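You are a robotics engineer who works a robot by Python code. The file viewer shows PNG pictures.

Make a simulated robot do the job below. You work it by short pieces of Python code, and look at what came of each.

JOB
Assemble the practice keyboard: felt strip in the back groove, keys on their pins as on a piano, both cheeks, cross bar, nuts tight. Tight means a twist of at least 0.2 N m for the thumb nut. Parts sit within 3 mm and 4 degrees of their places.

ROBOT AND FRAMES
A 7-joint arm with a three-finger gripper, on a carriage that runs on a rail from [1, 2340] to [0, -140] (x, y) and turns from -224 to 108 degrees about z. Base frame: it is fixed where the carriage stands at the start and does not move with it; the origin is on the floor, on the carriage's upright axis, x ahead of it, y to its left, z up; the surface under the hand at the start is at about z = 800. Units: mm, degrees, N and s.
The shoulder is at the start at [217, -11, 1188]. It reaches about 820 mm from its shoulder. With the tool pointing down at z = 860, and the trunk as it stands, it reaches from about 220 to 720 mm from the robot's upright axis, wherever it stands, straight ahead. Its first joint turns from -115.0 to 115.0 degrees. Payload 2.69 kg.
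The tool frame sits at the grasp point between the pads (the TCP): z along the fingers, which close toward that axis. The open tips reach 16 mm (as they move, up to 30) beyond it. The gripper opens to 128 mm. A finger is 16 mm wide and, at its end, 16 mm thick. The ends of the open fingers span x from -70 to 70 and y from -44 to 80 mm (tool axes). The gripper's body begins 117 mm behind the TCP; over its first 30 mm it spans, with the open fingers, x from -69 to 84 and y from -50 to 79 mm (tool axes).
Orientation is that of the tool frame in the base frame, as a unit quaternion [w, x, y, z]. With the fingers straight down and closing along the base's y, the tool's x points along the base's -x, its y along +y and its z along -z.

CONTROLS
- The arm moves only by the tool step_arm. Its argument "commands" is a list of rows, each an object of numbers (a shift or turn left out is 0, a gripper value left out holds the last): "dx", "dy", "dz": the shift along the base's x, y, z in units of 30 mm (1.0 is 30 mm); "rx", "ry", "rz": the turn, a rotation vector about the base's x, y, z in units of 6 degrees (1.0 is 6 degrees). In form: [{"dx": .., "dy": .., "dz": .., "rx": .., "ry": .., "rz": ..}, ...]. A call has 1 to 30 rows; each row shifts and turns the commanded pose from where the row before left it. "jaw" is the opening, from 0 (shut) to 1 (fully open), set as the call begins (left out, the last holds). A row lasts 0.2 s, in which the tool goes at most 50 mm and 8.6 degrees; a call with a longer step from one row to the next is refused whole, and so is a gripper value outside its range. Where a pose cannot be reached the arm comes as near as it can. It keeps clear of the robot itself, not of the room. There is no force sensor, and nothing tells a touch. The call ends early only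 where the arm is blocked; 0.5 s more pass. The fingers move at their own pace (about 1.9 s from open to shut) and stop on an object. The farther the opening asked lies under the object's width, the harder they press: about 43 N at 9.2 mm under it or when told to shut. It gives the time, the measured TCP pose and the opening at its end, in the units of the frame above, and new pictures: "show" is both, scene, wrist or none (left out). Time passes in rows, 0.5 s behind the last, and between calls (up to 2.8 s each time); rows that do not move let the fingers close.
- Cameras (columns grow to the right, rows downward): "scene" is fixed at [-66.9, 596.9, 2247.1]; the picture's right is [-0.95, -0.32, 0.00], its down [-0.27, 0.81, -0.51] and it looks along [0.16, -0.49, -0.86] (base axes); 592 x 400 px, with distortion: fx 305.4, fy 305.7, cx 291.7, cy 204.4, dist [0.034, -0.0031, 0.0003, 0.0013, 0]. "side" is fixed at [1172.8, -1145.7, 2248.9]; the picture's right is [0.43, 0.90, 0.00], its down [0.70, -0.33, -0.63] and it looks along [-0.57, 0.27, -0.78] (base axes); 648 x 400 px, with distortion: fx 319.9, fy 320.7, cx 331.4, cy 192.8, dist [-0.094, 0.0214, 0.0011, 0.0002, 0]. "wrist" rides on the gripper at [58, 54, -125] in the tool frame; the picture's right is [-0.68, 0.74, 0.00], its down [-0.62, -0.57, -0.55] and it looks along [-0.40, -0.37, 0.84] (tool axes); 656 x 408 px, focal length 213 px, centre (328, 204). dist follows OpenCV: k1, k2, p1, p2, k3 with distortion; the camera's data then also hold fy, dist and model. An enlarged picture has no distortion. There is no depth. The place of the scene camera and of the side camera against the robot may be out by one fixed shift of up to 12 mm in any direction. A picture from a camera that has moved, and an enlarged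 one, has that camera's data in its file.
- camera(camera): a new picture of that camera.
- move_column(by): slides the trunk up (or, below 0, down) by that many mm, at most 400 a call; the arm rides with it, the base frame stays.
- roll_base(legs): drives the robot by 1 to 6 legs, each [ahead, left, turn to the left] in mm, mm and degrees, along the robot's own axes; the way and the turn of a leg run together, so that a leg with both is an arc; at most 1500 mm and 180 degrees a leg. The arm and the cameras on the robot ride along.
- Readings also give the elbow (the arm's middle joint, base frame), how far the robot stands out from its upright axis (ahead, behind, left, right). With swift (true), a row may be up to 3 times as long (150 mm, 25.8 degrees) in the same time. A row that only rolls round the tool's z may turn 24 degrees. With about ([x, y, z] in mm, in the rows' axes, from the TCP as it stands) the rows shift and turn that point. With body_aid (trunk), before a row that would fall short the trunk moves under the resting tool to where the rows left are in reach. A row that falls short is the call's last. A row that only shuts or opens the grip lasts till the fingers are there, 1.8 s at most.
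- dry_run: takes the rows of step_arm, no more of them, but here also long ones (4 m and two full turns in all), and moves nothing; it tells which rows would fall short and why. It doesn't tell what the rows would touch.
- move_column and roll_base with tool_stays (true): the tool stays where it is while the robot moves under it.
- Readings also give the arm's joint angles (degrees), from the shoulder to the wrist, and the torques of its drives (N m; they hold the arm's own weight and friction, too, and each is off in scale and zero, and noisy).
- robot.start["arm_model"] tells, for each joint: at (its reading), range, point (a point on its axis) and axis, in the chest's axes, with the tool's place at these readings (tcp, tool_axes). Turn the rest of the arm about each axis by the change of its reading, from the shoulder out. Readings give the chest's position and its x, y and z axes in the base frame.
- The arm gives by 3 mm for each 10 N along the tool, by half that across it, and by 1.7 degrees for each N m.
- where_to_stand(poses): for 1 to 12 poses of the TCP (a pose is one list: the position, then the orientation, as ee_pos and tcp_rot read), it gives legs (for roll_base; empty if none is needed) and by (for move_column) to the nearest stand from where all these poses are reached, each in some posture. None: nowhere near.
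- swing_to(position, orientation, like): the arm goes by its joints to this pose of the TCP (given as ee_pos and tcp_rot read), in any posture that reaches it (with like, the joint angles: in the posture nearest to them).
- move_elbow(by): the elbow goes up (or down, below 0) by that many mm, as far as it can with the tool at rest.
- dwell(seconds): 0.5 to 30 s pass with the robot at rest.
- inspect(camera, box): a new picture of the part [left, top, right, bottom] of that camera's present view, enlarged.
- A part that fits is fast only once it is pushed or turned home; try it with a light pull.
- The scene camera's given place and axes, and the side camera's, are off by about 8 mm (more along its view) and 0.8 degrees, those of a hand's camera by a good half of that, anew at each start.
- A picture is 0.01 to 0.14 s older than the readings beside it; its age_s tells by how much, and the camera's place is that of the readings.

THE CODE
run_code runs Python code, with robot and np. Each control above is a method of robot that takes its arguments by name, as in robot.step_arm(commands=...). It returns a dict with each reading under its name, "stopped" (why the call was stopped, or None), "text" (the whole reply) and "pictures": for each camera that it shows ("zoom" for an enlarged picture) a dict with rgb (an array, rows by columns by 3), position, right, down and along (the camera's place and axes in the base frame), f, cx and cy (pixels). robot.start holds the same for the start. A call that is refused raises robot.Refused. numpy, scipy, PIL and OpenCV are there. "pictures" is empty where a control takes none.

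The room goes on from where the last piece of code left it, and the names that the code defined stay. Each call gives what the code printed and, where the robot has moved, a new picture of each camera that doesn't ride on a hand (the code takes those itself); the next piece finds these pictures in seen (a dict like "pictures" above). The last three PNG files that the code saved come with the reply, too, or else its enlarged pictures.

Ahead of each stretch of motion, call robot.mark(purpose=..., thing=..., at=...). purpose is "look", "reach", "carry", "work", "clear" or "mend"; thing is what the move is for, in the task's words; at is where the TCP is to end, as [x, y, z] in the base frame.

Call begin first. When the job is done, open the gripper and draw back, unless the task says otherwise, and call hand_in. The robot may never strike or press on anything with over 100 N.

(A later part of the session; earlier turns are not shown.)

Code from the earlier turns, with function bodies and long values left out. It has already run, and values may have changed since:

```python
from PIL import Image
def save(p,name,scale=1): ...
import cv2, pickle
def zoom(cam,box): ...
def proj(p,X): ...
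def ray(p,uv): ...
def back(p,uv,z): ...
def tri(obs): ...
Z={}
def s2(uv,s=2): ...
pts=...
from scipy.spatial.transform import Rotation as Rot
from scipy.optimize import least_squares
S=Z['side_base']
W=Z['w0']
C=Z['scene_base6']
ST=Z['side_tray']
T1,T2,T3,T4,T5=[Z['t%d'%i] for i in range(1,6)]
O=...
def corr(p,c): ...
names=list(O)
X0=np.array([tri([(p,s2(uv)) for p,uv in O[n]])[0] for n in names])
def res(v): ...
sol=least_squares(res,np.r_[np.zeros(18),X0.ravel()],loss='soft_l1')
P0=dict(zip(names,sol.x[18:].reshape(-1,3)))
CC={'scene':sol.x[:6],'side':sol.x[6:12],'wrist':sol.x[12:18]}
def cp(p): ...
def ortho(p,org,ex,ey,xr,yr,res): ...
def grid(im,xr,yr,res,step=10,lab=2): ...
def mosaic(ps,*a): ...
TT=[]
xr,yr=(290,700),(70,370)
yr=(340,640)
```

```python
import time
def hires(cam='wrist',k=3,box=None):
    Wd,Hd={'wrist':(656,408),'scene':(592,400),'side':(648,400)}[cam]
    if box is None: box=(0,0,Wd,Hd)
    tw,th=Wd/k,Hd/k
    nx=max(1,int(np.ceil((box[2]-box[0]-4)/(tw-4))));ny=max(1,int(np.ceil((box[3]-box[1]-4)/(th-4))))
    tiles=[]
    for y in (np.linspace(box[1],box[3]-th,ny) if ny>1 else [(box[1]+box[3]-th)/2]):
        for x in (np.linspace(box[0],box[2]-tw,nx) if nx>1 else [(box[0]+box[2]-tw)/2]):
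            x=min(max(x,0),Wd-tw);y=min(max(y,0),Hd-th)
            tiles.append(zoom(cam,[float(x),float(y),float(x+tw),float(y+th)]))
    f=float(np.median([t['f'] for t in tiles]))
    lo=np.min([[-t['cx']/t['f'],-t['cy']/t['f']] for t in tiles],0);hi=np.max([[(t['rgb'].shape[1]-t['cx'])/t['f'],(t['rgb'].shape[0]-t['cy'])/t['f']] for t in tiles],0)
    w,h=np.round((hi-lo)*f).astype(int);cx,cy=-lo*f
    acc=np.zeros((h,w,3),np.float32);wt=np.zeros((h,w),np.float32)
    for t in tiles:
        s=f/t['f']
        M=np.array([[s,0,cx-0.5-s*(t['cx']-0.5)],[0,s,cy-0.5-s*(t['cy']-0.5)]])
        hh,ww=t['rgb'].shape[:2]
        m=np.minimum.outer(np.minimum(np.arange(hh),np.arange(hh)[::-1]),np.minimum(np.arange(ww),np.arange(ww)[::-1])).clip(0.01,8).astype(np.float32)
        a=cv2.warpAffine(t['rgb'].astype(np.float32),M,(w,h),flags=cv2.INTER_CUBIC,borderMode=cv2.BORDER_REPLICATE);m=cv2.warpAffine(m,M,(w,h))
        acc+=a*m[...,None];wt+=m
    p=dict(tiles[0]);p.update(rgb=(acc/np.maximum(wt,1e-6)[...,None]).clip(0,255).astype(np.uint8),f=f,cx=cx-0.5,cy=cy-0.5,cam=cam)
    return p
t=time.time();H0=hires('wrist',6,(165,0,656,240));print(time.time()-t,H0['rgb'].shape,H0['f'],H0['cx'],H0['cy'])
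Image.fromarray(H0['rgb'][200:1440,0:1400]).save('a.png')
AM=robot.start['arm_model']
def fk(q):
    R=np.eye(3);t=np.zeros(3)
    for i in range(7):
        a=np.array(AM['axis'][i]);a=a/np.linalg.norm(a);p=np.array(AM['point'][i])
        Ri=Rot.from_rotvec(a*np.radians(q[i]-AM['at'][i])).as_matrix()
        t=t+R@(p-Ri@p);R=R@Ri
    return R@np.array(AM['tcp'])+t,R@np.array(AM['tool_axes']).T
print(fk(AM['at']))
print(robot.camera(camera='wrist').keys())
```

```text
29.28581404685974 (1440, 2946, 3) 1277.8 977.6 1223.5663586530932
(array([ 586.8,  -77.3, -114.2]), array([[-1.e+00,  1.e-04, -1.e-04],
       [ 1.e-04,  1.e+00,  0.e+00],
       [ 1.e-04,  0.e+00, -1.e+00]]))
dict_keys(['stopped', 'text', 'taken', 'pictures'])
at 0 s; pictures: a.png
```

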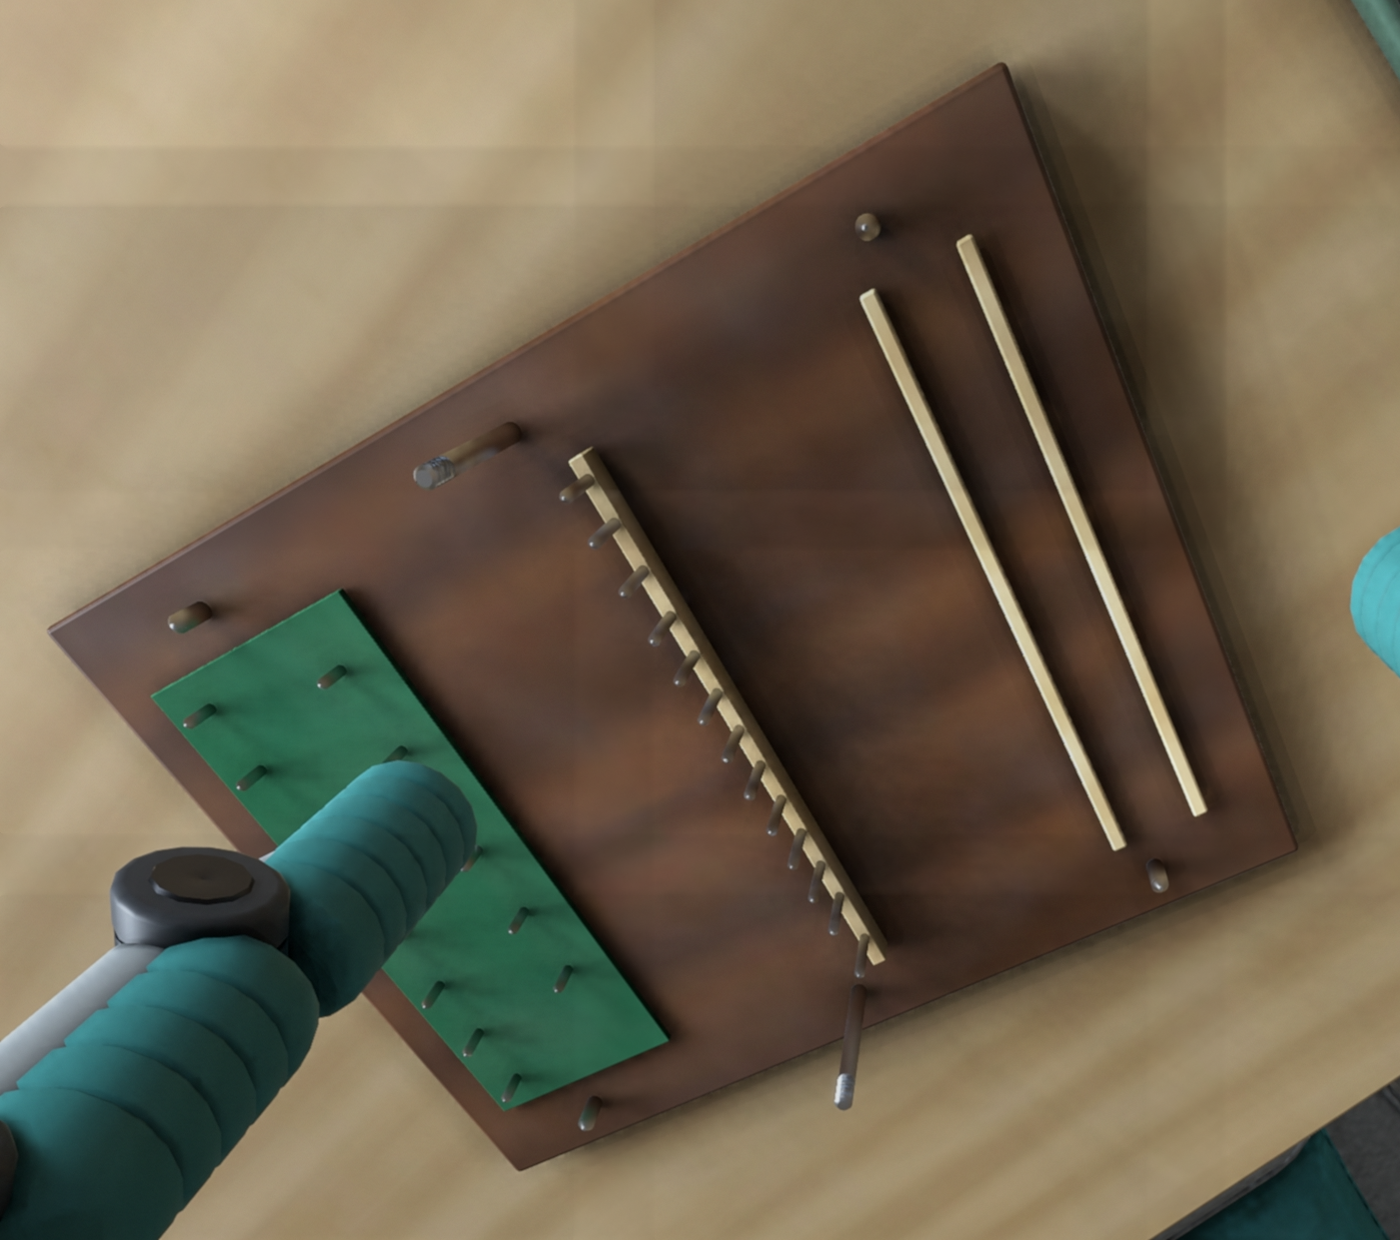

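```python
HS0=hires('side',6,(395,135,590,260));HC0=hires('scene',6,(85,155,275,380))
print(HS0['rgb'].shape,HC0['rgb'].shape)
def crop(p,X,w,h=None,s=3):
    h=h or w
    u,v=proj(p,X)[0];x0=int(round(u-w/2));y0=int(round(v-h/2))
    M=np.array([[s,0,-s*x0+(s-1)/2],[0,s,-s*y0+(s-1)/2]],float)
    im=cv2.warpAffine(p['rgb'],M,(int(w*s),int(h*s)),flags=cv2.INTER_CUBIC)
    q=dict(p);q.update(rgb=im,f=p['f']*s,cx=(p['cx']-x0)*s+(s-1)/2,cy=(p['cy']-y0)*s+(s-1)/2)
    return q
ca=crop(cp(HS0),[590,-185,820],260,260,4);cb=crop(cp(HC0),[590,-185,820],300,220,4);cc_=crop(cp(H0),[520,-160,820],420,420,3)
save(ca,'a.png');save(cb,'b.png');save(cc_,'c.png')
```

```text
(756, 1170, 3) (1343, 1137, 3)
at 0 s; pictures: a.png, b.png, c.png
```

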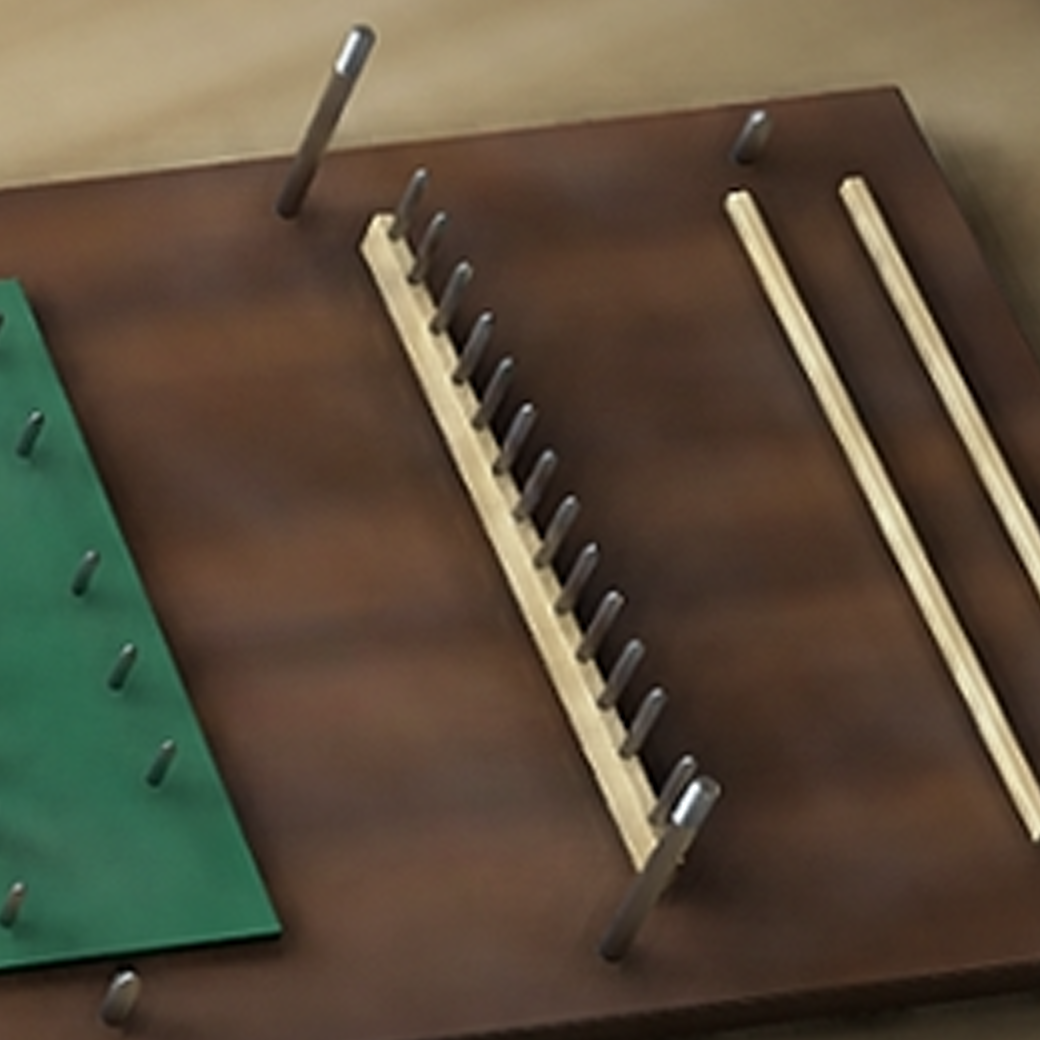

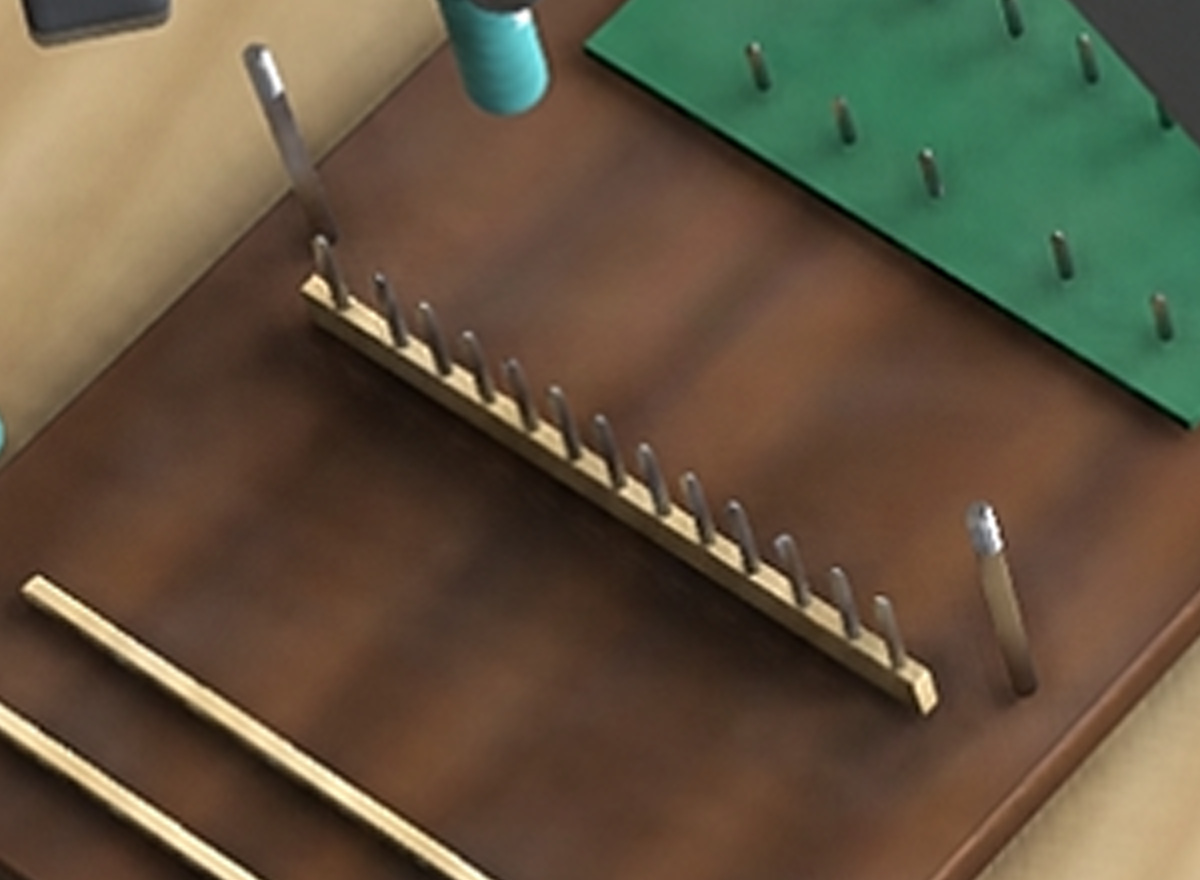

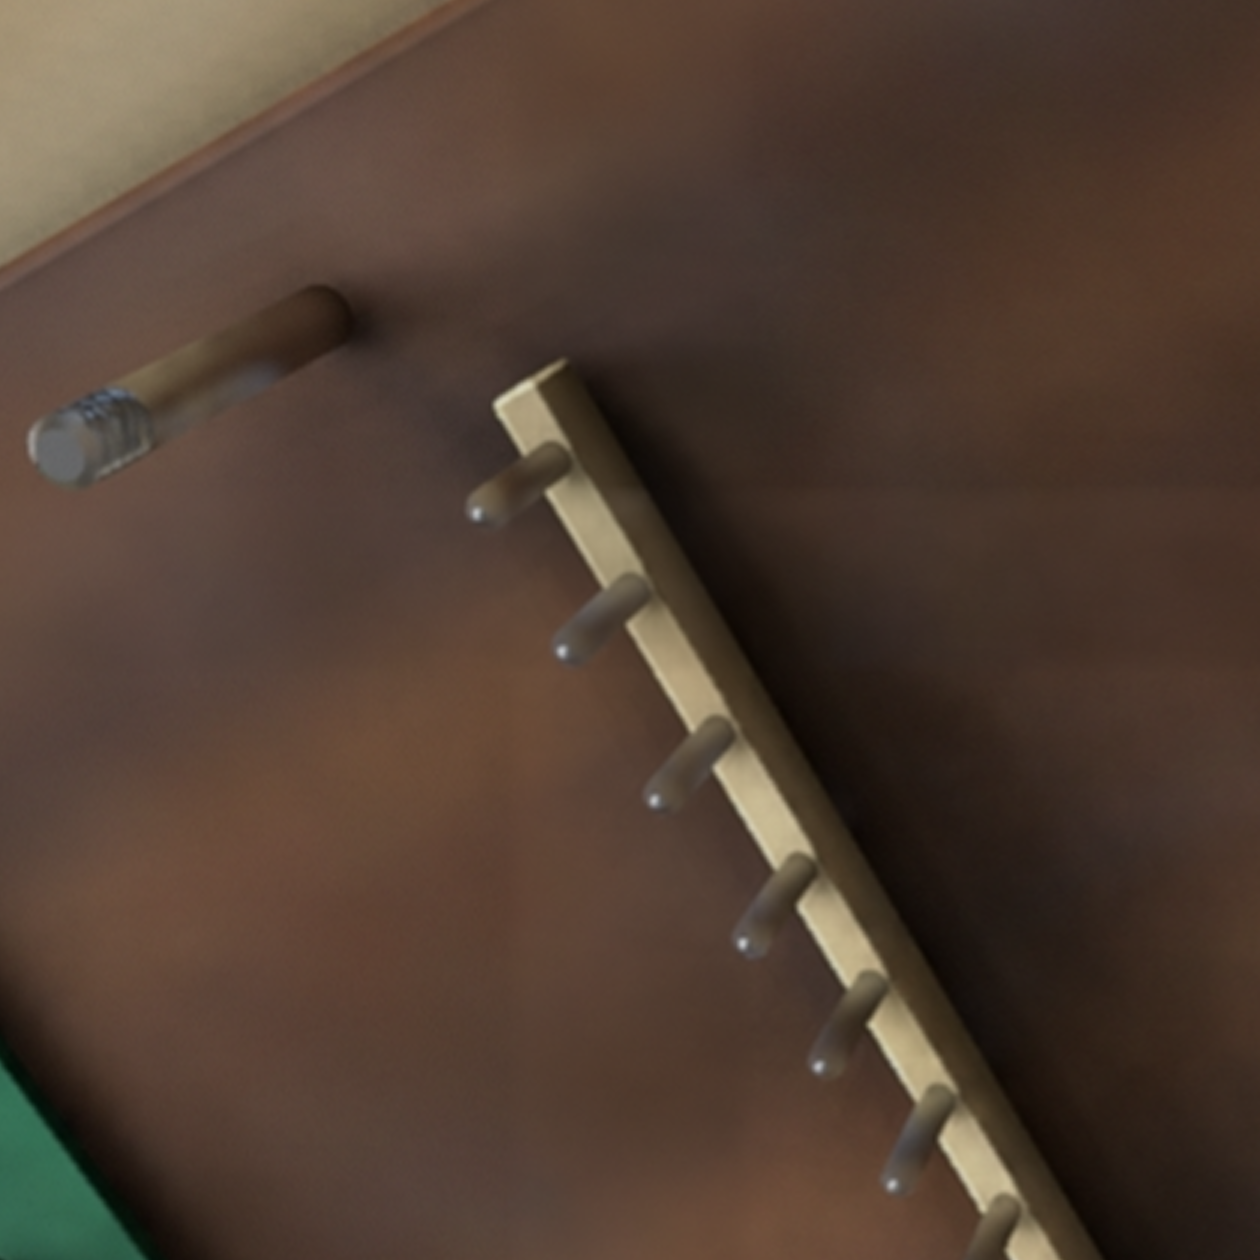

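```python
org=(P0['studLtop']+P0['studRtop'])/2;org[2]=797.7
th=np.arctan2(*(P0['BR']-P0['BL']+P0['FR']-P0['FL'])[[1,0]]);print(np.degrees(th),org)
RB0=Rot.from_rotvec([0,0,th]).as_matrix()
loc=lambda X:(np.asarray(X)-org)@RB0
for n in names[:14]: print(n,loc(P0[n]).round(1))
H0c=cp(H0)
def h0(uv): return (H0c,(uv[0],uv[1]+200))
for n,o in {'p1tip':[(ca,(423,169)),(cb,(880,595)),(cc_,(478,514))],'p1base':[(ca,(397,235)),(cb,(897,663)),(cc_,(556,458))],
 'p13tip':[(ca,(690,757)),(cb,(319,235))],'p13base':[(ca,(655,817)),(cb,(340,301))],
 'C#tip':[(ca,(38,411)),(cb,(1157,292)),h0((321,683))],'C#base':[(ca,(24,452)),(cb,(1165,335)),h0((340,671))],
 'A#tip':[(ca,(170,741)),(cb,(753,42))],'A#base':[(ca,(155,779)),(cb,(763,86))],
 'railFL':[(ca,(377,214)),(cb,(928,672)),(cc_,(494,404))],
 'r1L':[(ca,(738,193)),h0((867,293))],'r2L':[(ca,(852,179)),h0((964,240))],
 'Ctip':[(cp(S),s2((238,219))),h0((186,724))],'Cbase':[(cp(S),s2((231,242))),h0((209,710))],
 'C2tip':[(cp(S),s2((365,557))),(cp(C),s2((671,68)))],'C2base':[(cp(S),s2((357,579))),(cp(C),s2((676,89)))],
 }.items():
    X,e=tri(o);print(n,loc(X).round(1),e)
xr,yr=(-130,130),(-180,180)
for nm,zz in(('a',802.9),('b',812)):
    im,_=ortho(H0c,[org[0],org[1],zz],RB0[:,0],RB0[:,1],xr,yr,0.25);Image.fromarray(grid(im,xr,yr,0.25)).save(nm+'.png')
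```

```text
-17.16401173257642 [ 582.86950733 -197.23874168  797.7       ]
FL [-1.245e+02 -1.723e+02  1.000e-01]
BL [-124.9  169.8    0. ]
BR [125.2 170.1   0. ]
FR [ 126.2 -172.5    0. ]
studLtop [-108.9    0.    72.3]
studRtop [108.9  -0.   72.6]
gFL [ -94.2 -154.9    5.6]
gBL [-94.7 -76.2   5.3]
gBR [ 94.9 -76.2   5.4]
gFR [  94.9 -154.5    5.2]
dBL [-108.4  121.4   15.3]
dBR [109.1 121.6  15.2]
dFR [ 109.5 -121.1   15.6]
dFL [-108.3 -122.1   15.6]
p1tip [-87.8  16.9  42.9] [array([-0.7, -0.8]), array([-1.6,  0.1]), array([-1.9, -0.9])]
p1base [-87.6  17.7  15.5] [array([-1.9, -1.2]), array([-2., -1.]), array([ 1.5, -2.9])]
p13tip [83.2 17.1 42.4] [array([-2.5, -1.8]), array([-2.6,  0.2])]
p13base [83.6 17.4 16.1] [array([ 0. , -0.9]), array([-0.1, -0.3])]
C#tip [-64.9 -93.4   9.6] [array([-47. , -39.2]), array([-20.6,   9.2]), array([31. , 14.8])]
C#base [-64.3 -93.7  -7.1] [array([-48.6, -39.7]), array([-20.6,   4.8]), array([32.5, 12.1])]
A#tip [ 50.9 -92.   22.7] [array([-2.1, -1.7]), array([-2.2,  0.2])]
A#base [ 51.1 -91.3   5.8] [array([-1.9, -1.7]), array([-2. ,  0.2])]
railFL [-94.5  15.1  15.2] [array([-1.8, -0.6]), array([-2.1, -2. ]), array([ 1.3, -6.3])]
r1L [-94.1 113.4   6.1] [array([ 0.2, -0.8]), array([0.1, 0. ])]
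r2L [-93.9 143.5   6.6] [array([ 0.6, -0.6]), array([-0.3, -0.1])]
Ctip [ -82.6 -139.5   23. ] [array([0.3, 0.1]), array([-1.1, -0.3])]
Cbase [ -81.8 -139.8    7.9] [array([ 0. , -0.3]), array([0.3, 0.1])]
C2tip [  83.2 -139.9   22.7] [array([-0. , -0.3]), array([-0. , -0.1])]
C2base [  83.6 -139.5    6.4] [array([-0.2, -0.3]), array([-0.2, -0. ])]
at 0 s; pictures: a.png, b.png
```

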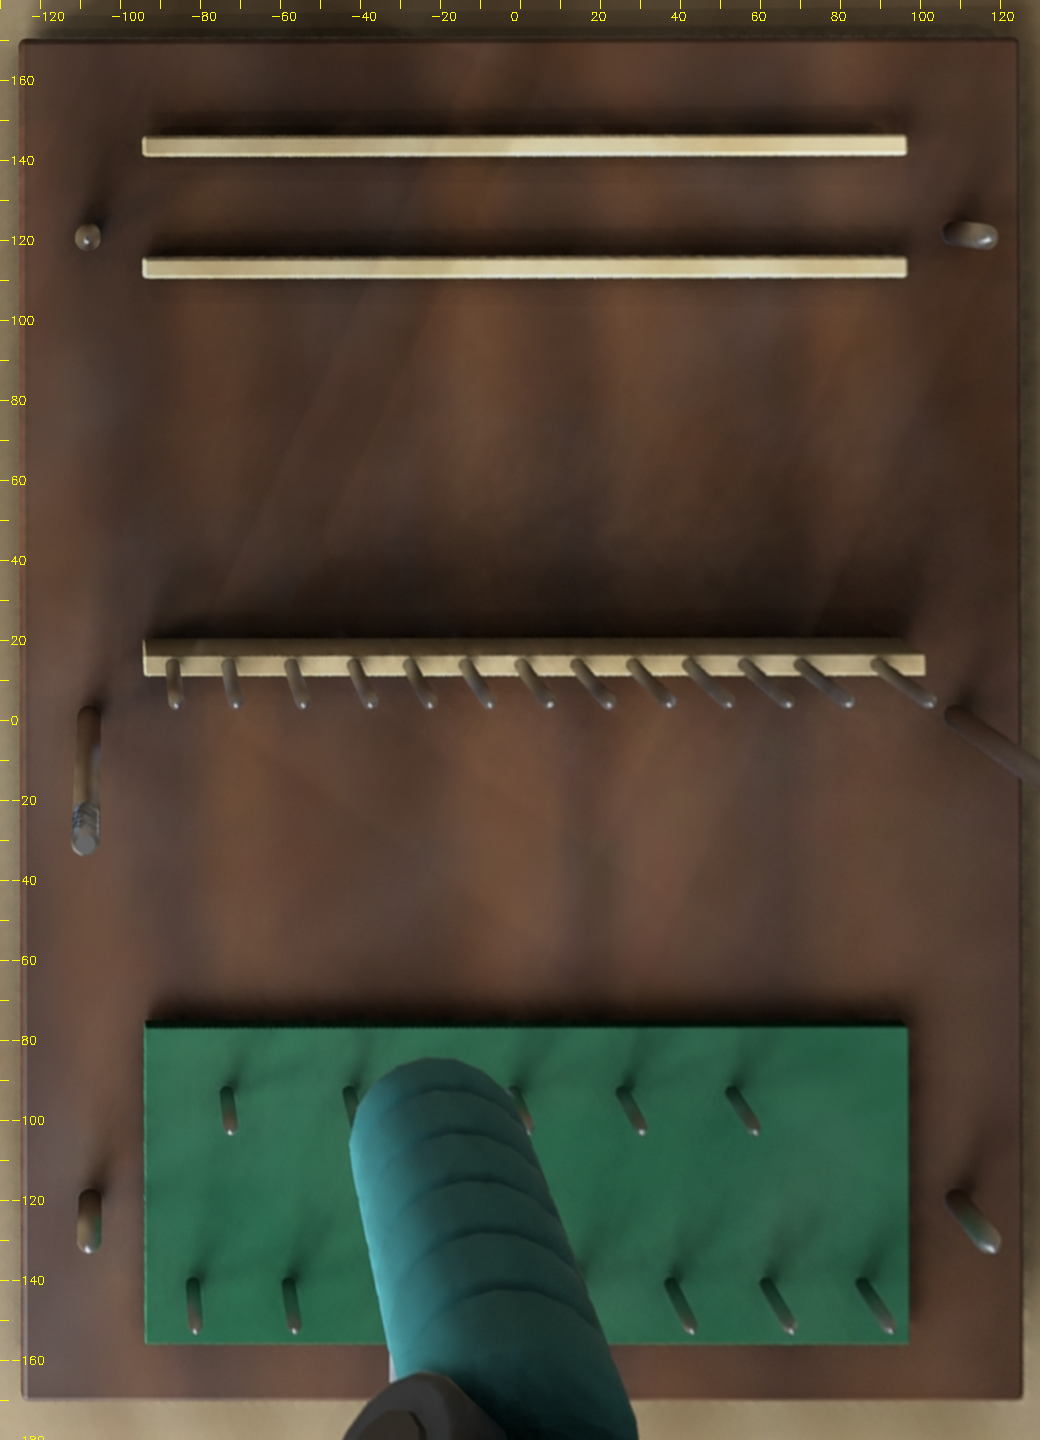

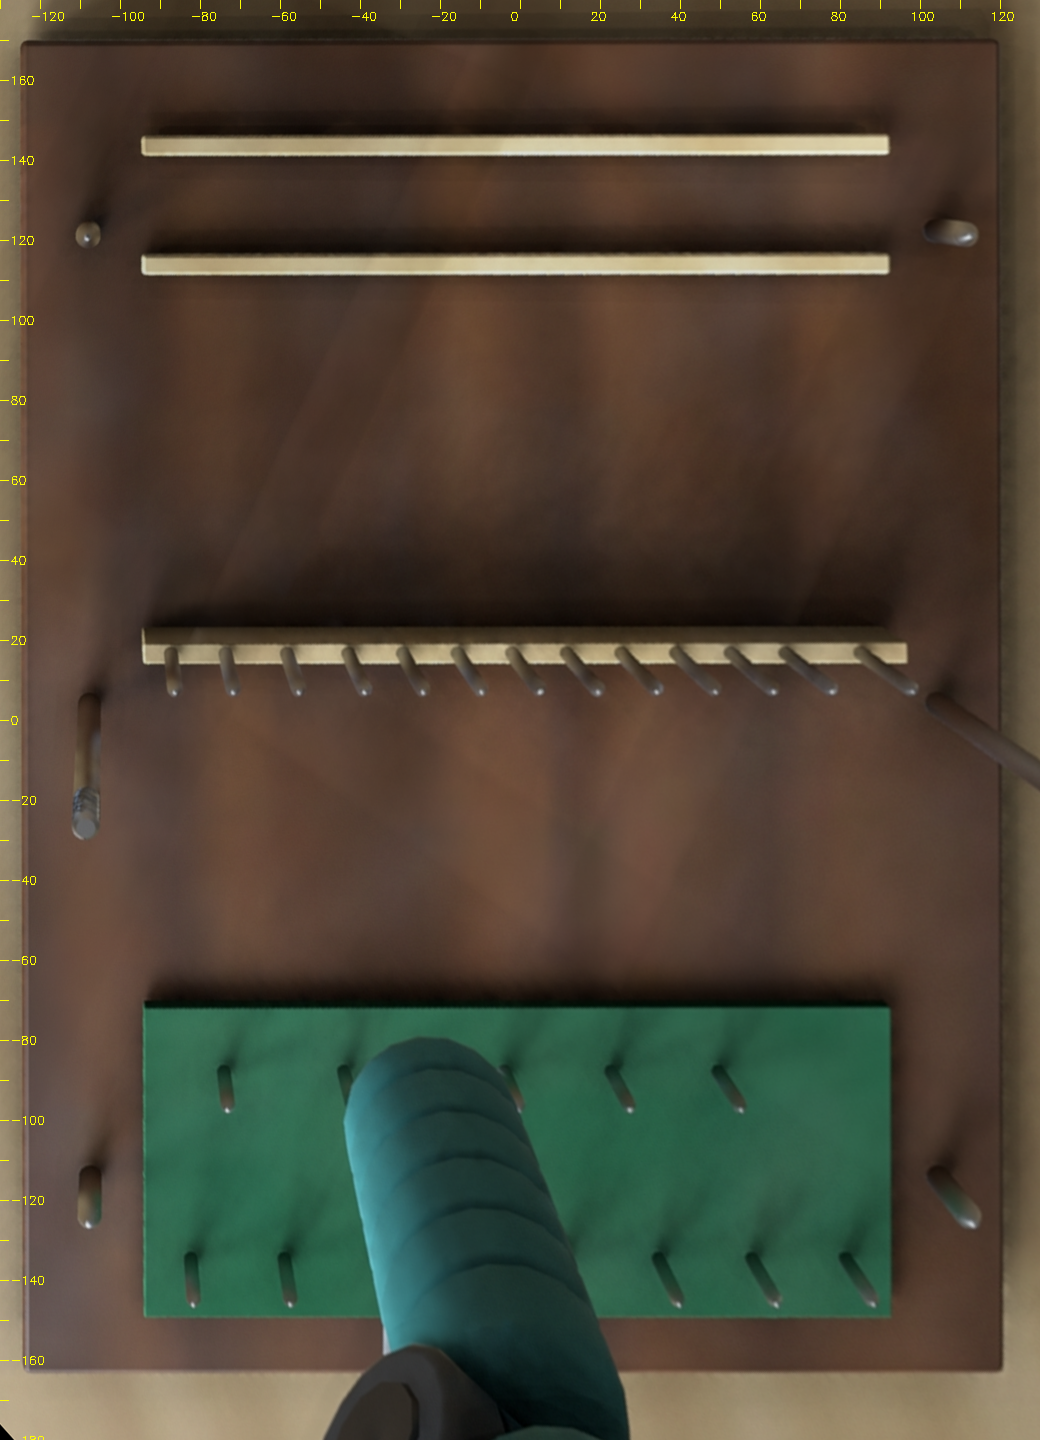

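```python
T1c,T4c,T5c,STc=cp(T1),cp(T4),cp(T5),cp(ST)
for n,o in {'felt -y,+x top':[(T1c,s2((267,104))),(T5c,s2((104,402)))],'felt +y,+x top':[(T1c,s2((41,508))),(T5c,s2((375,295)))],
 'felt -y,-x top':[(T1c,s2((316,118))),(T5c,s2((76,382)))],'felt +y,-x top':[(T1c,s2((95,522))),(T5c,s2((342,263)))],
 'felt -y,-x bot':[(T1c,s2((323,131))),(T5c,s2((67,401)))],}.items():
    X,e=tri(o);print(n,X.round(1),e)
R0=np.diag([-1.,1,-1])
def Rz(a): return Rot.from_rotvec([0,0,np.radians(a)]).as_matrix()
def Rax(ax,a): ax=np.asarray(ax,float);return Rot.from_rotvec(ax/np.linalg.norm(ax)*np.radians(a)).as_matrix()
def margin(pos,R,cy,cz=1207.6):
    w=np.asarray(pos)-R[:,2]*280
    return 157+np.sqrt(524.5**2-(w[2]-cz)**2)-np.hypot(w[0]-60,w[1]-cy)
us=[-87.3,-73.9,-58.75,-43.6,-30.2,-16.8,-3.4,10.1,23.5,36.9,50.4,63.8,82.25]
for cy in(180,150,100,50,0):
    R=Rax(RB0[:,0],3.5)@Rz(-47.2)@R0
    print(cy,'place',[int(margin(org+RB0@[u+5,75,55],R,cy)) for u in us])
    print(cy,'pick',[int(margin([555,y-5,828],R0,cy)) for y in(159,204,240,280,321,361,406,442,477,518,563,605)])
a=crop(cp(HS0),[832,295,797],170,130,6);b=crop(cp(HC0),[832,295,797],170,170,5);save(a,'a.png');save(b,'b.png')
save(crop(cp(H0),[740,170,800],1400,800,1),'c.png')
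```

```text
felt -y,+x top [677.5 128.1 810.4] [array([ 2.3, -0.4]), array([2. , 0.3])]
felt +y,+x top [682.2 315.2 802.6] [array([-0.1,  0. ]), array([-0. , -0.2])]
felt -y,-x top [658.7 126.9 805.7] [array([-0.2, -0. ]), array([-0.1, -0.2])]
felt +y,-x top [658.7 314.2 803.6] [array([-1.1,  0.2]), array([-0.9, -0.3])]
felt -y,-x bot [660.5 126.7 791.1] [array([-0.4,  0. ]), array([-0.3, -0.3])]
180 place [127, 114, 99, 84, 71, 58, 45, 32, 19, 6, -6, -19, -37]
180 pick [176, 176, 173, 167, 158, 146, 129, 114, 97, 75, 49, 22]
150 place [142, 129, 114, 100, 86, 73, 60, 47, 34, 21, 7, -5, -23]
150 pick [176, 174, 169, 161, 149, 135, 116, 99, 81, 58, 30, 2]
100 place [165, 152, 137, 122, 109, 96, 82, 69, 56, 42, 29, 16, -2]
100 pick [174, 167, 158, 146, 131, 114, 92, 73, 52, 27, -2, -31]
50 place [185, 171, 156, 141, 128, 114, 101, 87, 74, 61, 47, 34, 15]
50 pick [166, 155, 143, 128, 110, 90, 65, 43, 21, -5, -37, -67]
0 place [199, 186, 171, 156, 142, 129, 116, 102, 89, 75, 62, 49, 30]
0 pick [153, 138, 124, 105, 84, 62, 34, 11, -12, -40, -73, -105]
at 0 s; pictures: a.png, b.png, c.png
```

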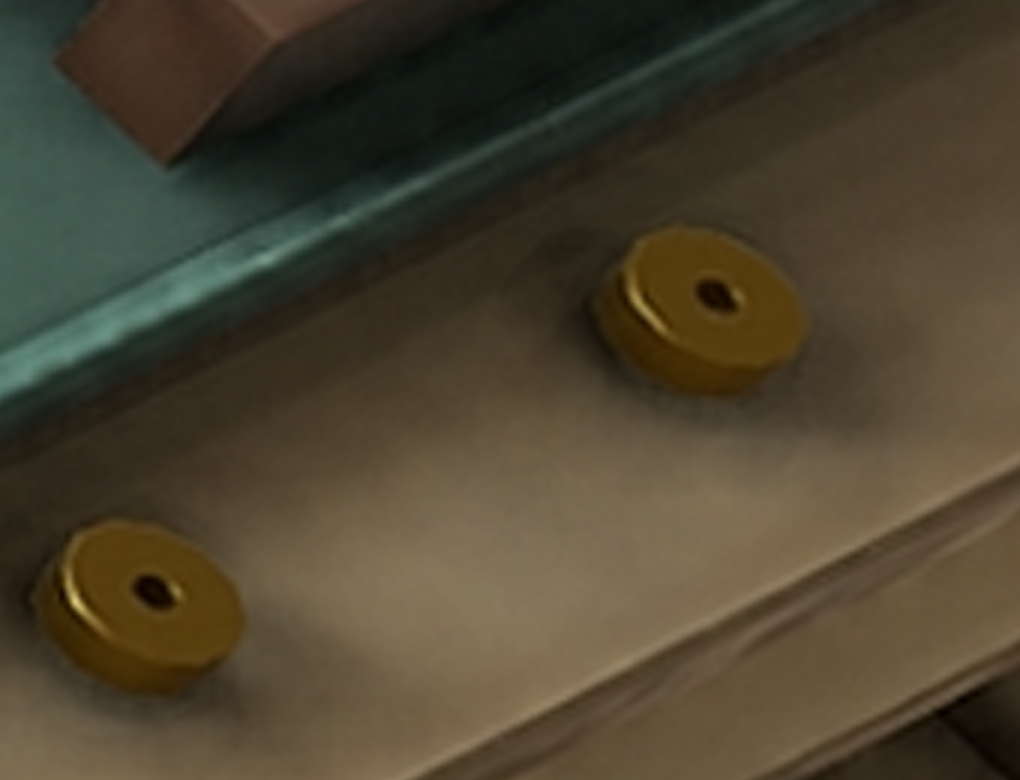

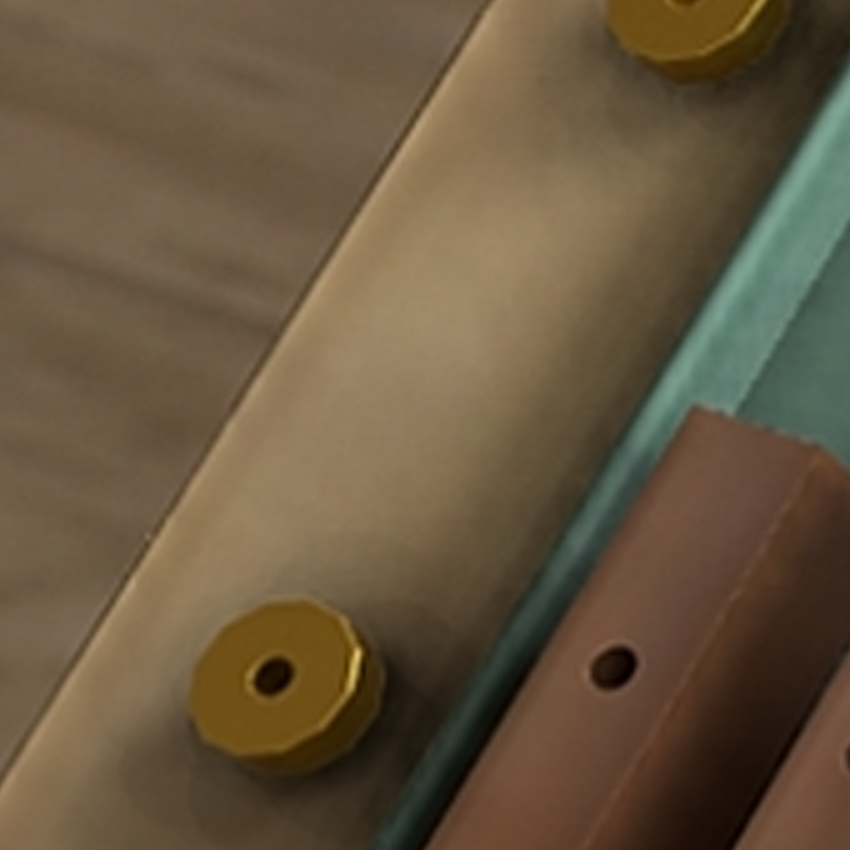

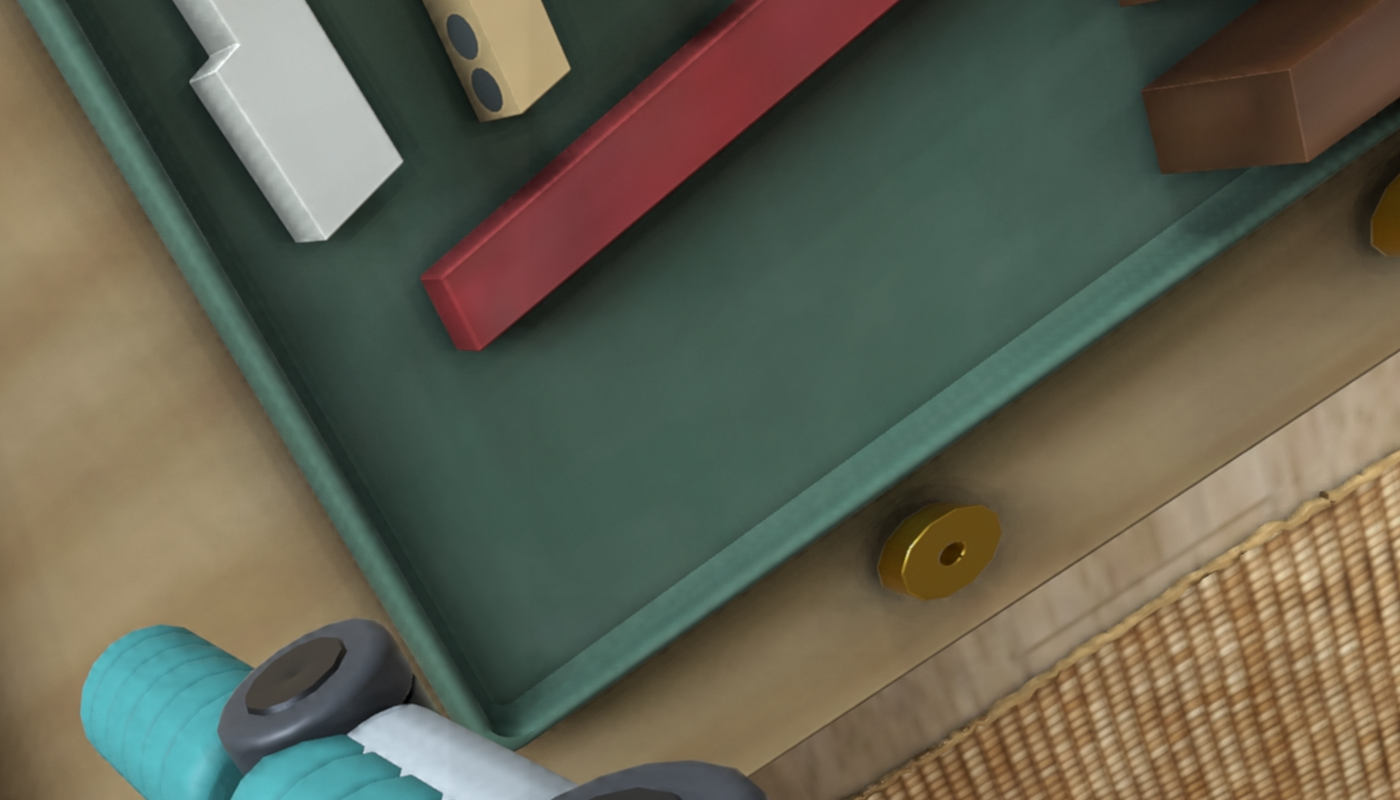

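```python
from scipy.spatial.transform import Slerp
def q2R(q): return Rot.from_quat([q[1],q[2],q[3],q[0]]).as_matrix()
def R2q(R): x,y,z,w=Rot.from_matrix(R).as_quat();return [float(w),float(x),float(y),float(z)]
ST_={'r':robot.start};LOG=[]
def upd(r):
    ST_['r']=r;LOG.append({k:v for k,v in r.items() if k not in('pictures','text')});return r
def pose(): r=ST_['r'];return np.array(r['ee_pos'],float),q2R(r['tcp_rot'])
def rv(R): return np.degrees(Rot.from_matrix(R).as_rotvec())
def psi(R): return np.degrees(np.arctan2(-R[1,0],-R[0,0]))
def plan(wps,v=42,w=7.5,blend=40,acc=14,vend=None,start=None):
    """wps: [(pos,R)]; rounded corners, eased speed; v mm/row, w deg/row"""
    p0,Rs=start or pose();P=[p0]+[np.asarray(a,float) for a,b in wps];Rr=[Rs]+[b for a,b in wps]
    n=len(P)-1;L=[max(np.linalg.norm(P[i+1]-P[i]),np.linalg.norm(rv(Rr[i+1]@Rr[i].T))*v/w,1e-6) for i in range(n)]
    cum=np.r_[0,np.cumsum(L)];sl=Slerp(cum,Rot.from_matrix(np.array(Rr)))
    lin=lambda s:np.array([np.interp(s,cum,[p[k] for p in P]) for k in range(3)])
    bl=[min(blend if np.isscalar(blend) else blend[i-1],L[i-1]*(0.95 if i==1 else 0.5),L[i]*(0.95 if i==n-1 else 0.5)) for i in range(1,n)]
    def at(s):
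        for i in range(1,n):
            b=bl[i-1]
            if abs(s-cum[i])<b:
                t=(s-cum[i]+b)/(2*b);a,c=cum[i]-b,cum[i]+b
                pp=(1-t)**2*lin(a)+2*t*(1-t)*P[i]+t*t*lin(c)
                Ra,Rc=sl(a).as_matrix(),sl(c).as_matrix()
                return pp,Rot.from_rotvec(np.radians((1-t)**2*rv(Ra@Rr[i].T)+t*t*rv(Rc@Rr[i].T))).as_matrix()@Rr[i]
        return lin(s),sl(min(s,cum[-1])).as_matrix()
    T=cum[-1];dec=vend or acc
    for N in range(1,200):
        k=np.arange(N);sp=np.minimum(v,np.minimum(acc*(k+0.7),dec*(N-k-0.3)))
        if sp.sum()>=T:break
    ss=np.cumsum(sp)*T/sp.sum();rows=[];pp,RR=p0,Rs
    for s in ss:
        a,b=at(min(s,T));d=(a-pp)/30;e=rv(b@RR.T)/6
        rows.append(dict(dx=float(d[0]),dy=float(d[1]),dz=float(d[2]),rx=float(e[0]),ry=float(e[1]),rz=float(e[2])));pp,RR=a,b
    return rows
def status(tgt=None):
    r=ST_['r'];p,R=pose()
    s='t %.1f pos %s psi %.2f tilt %s grip %.1f q %s tq %s stopped %s'%(r['time_s'],p.round(1),psi(R),R[:2,2].round(4),r['grip_width'],r['joint angles'],r['joint torques'],r['stopped'])
    if tgt is not None: s+=' err %s %s'%((p-tgt[0]).round(2),rv(R@tgt[1].T).round(2))
    print(s)
def run(rows,jaw=None,**kw):
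    nc=int(np.ceil(len(rows)/30));m=int(np.ceil(len(rows)/nc))
    for i in range(0,len(rows),m):
        a=dict(commands=rows[i:i+m],**kw)
        if jaw is not None and i==0:a['jaw']=float(jaw)
        r=upd(robot.step_arm(**a))
        if r['stopped']: print('STOPPED',r['text']);break
    return r
def go(wps,jaw=None,**kw):
    rows=plan(wps,**kw);r=run(rows,jaw);print(len(rows),'rows',end=' ');status(wps[-1]);return r
def dry(wps,**kw):
    rows=plan(wps,**kw);print(len(rows),robot.dry_run(commands=rows[:30])['text'])
def mark(purpose,thing,at): robot.mark(purpose=purpose,thing=thing,at=[float(x) for x in at])
tg=(np.array([677.,221.,870.]),Rz(-30)@R0)
mark('reach','felt strip',[677,221,823])
r=upd(robot.roll_base(legs=[[0,180,0]]));print(r['text'])
dry([(tg[0]+[-8,-10,60],tg[1]),tg])
```

```text
time_s: 2.0
ee_pos: [587.0, 91.7, 1094.5]
tcp_rot: [0.0, 0.001, 1.0, 0.0]
grip_width: 128.1
joint angles: [4.0, 6.2, 25.2, 93.0, -20.2, 72.8, -30.4]
joint torques: [0.52, 1.46, -10.96, -4.94, 0.04, 0.07, -0.05]
elbow: [369.1, 132.9, 1454.4]
trunk travel left (down, up): [-825.0, 165.0]
robot x, y, heading: [3.6, 170.3, -0.4]
stands out: [667.0, 218.0, 2380.0, 521.0]
chest position: [-0.3, 169.2, 1208.0]
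chest axes: [[1.0, -0.0023, 0.0], [0.0023, 1.0, 0.0004], [0.0, -0.0004, 1.0]]
10 every row is in reach
at 2 s; pictures: scene, side
```

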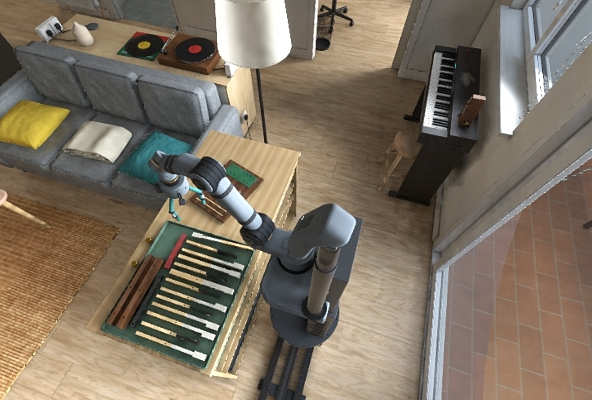

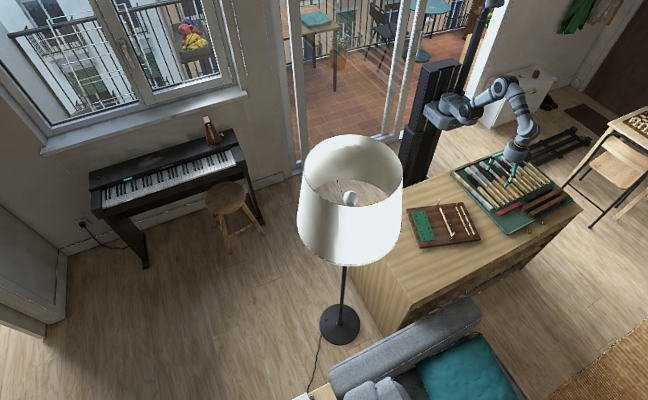

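```python
def wshot(k=4,box=None):
    p=hires('wrist',k,box);p['tcp']=pose();p['read']=LOG[-1] if LOG else None;return p
H0['tcp']=(np.array(robot.start['ee_pos']),q2R(robot.start['tcp_rot']))
H1=wshot(4,(40,0,656,300));print(H1['rgb'].shape,{k:H1[k] for k in('position','right','down','along')})
save(H1,'a.png',0.6)
```

```text
(1200, 2464, 3) {'position': array([ 528.6,  145.8, 1218.1]), 'right': array([0.677 , 0.736 , 0.0014]), 'down': array([ 0.6144, -0.5663,  0.5493]), 'along': array([ 0.4051, -0.371 , -0.8356])}
at 2 s; pictures: a.png
```

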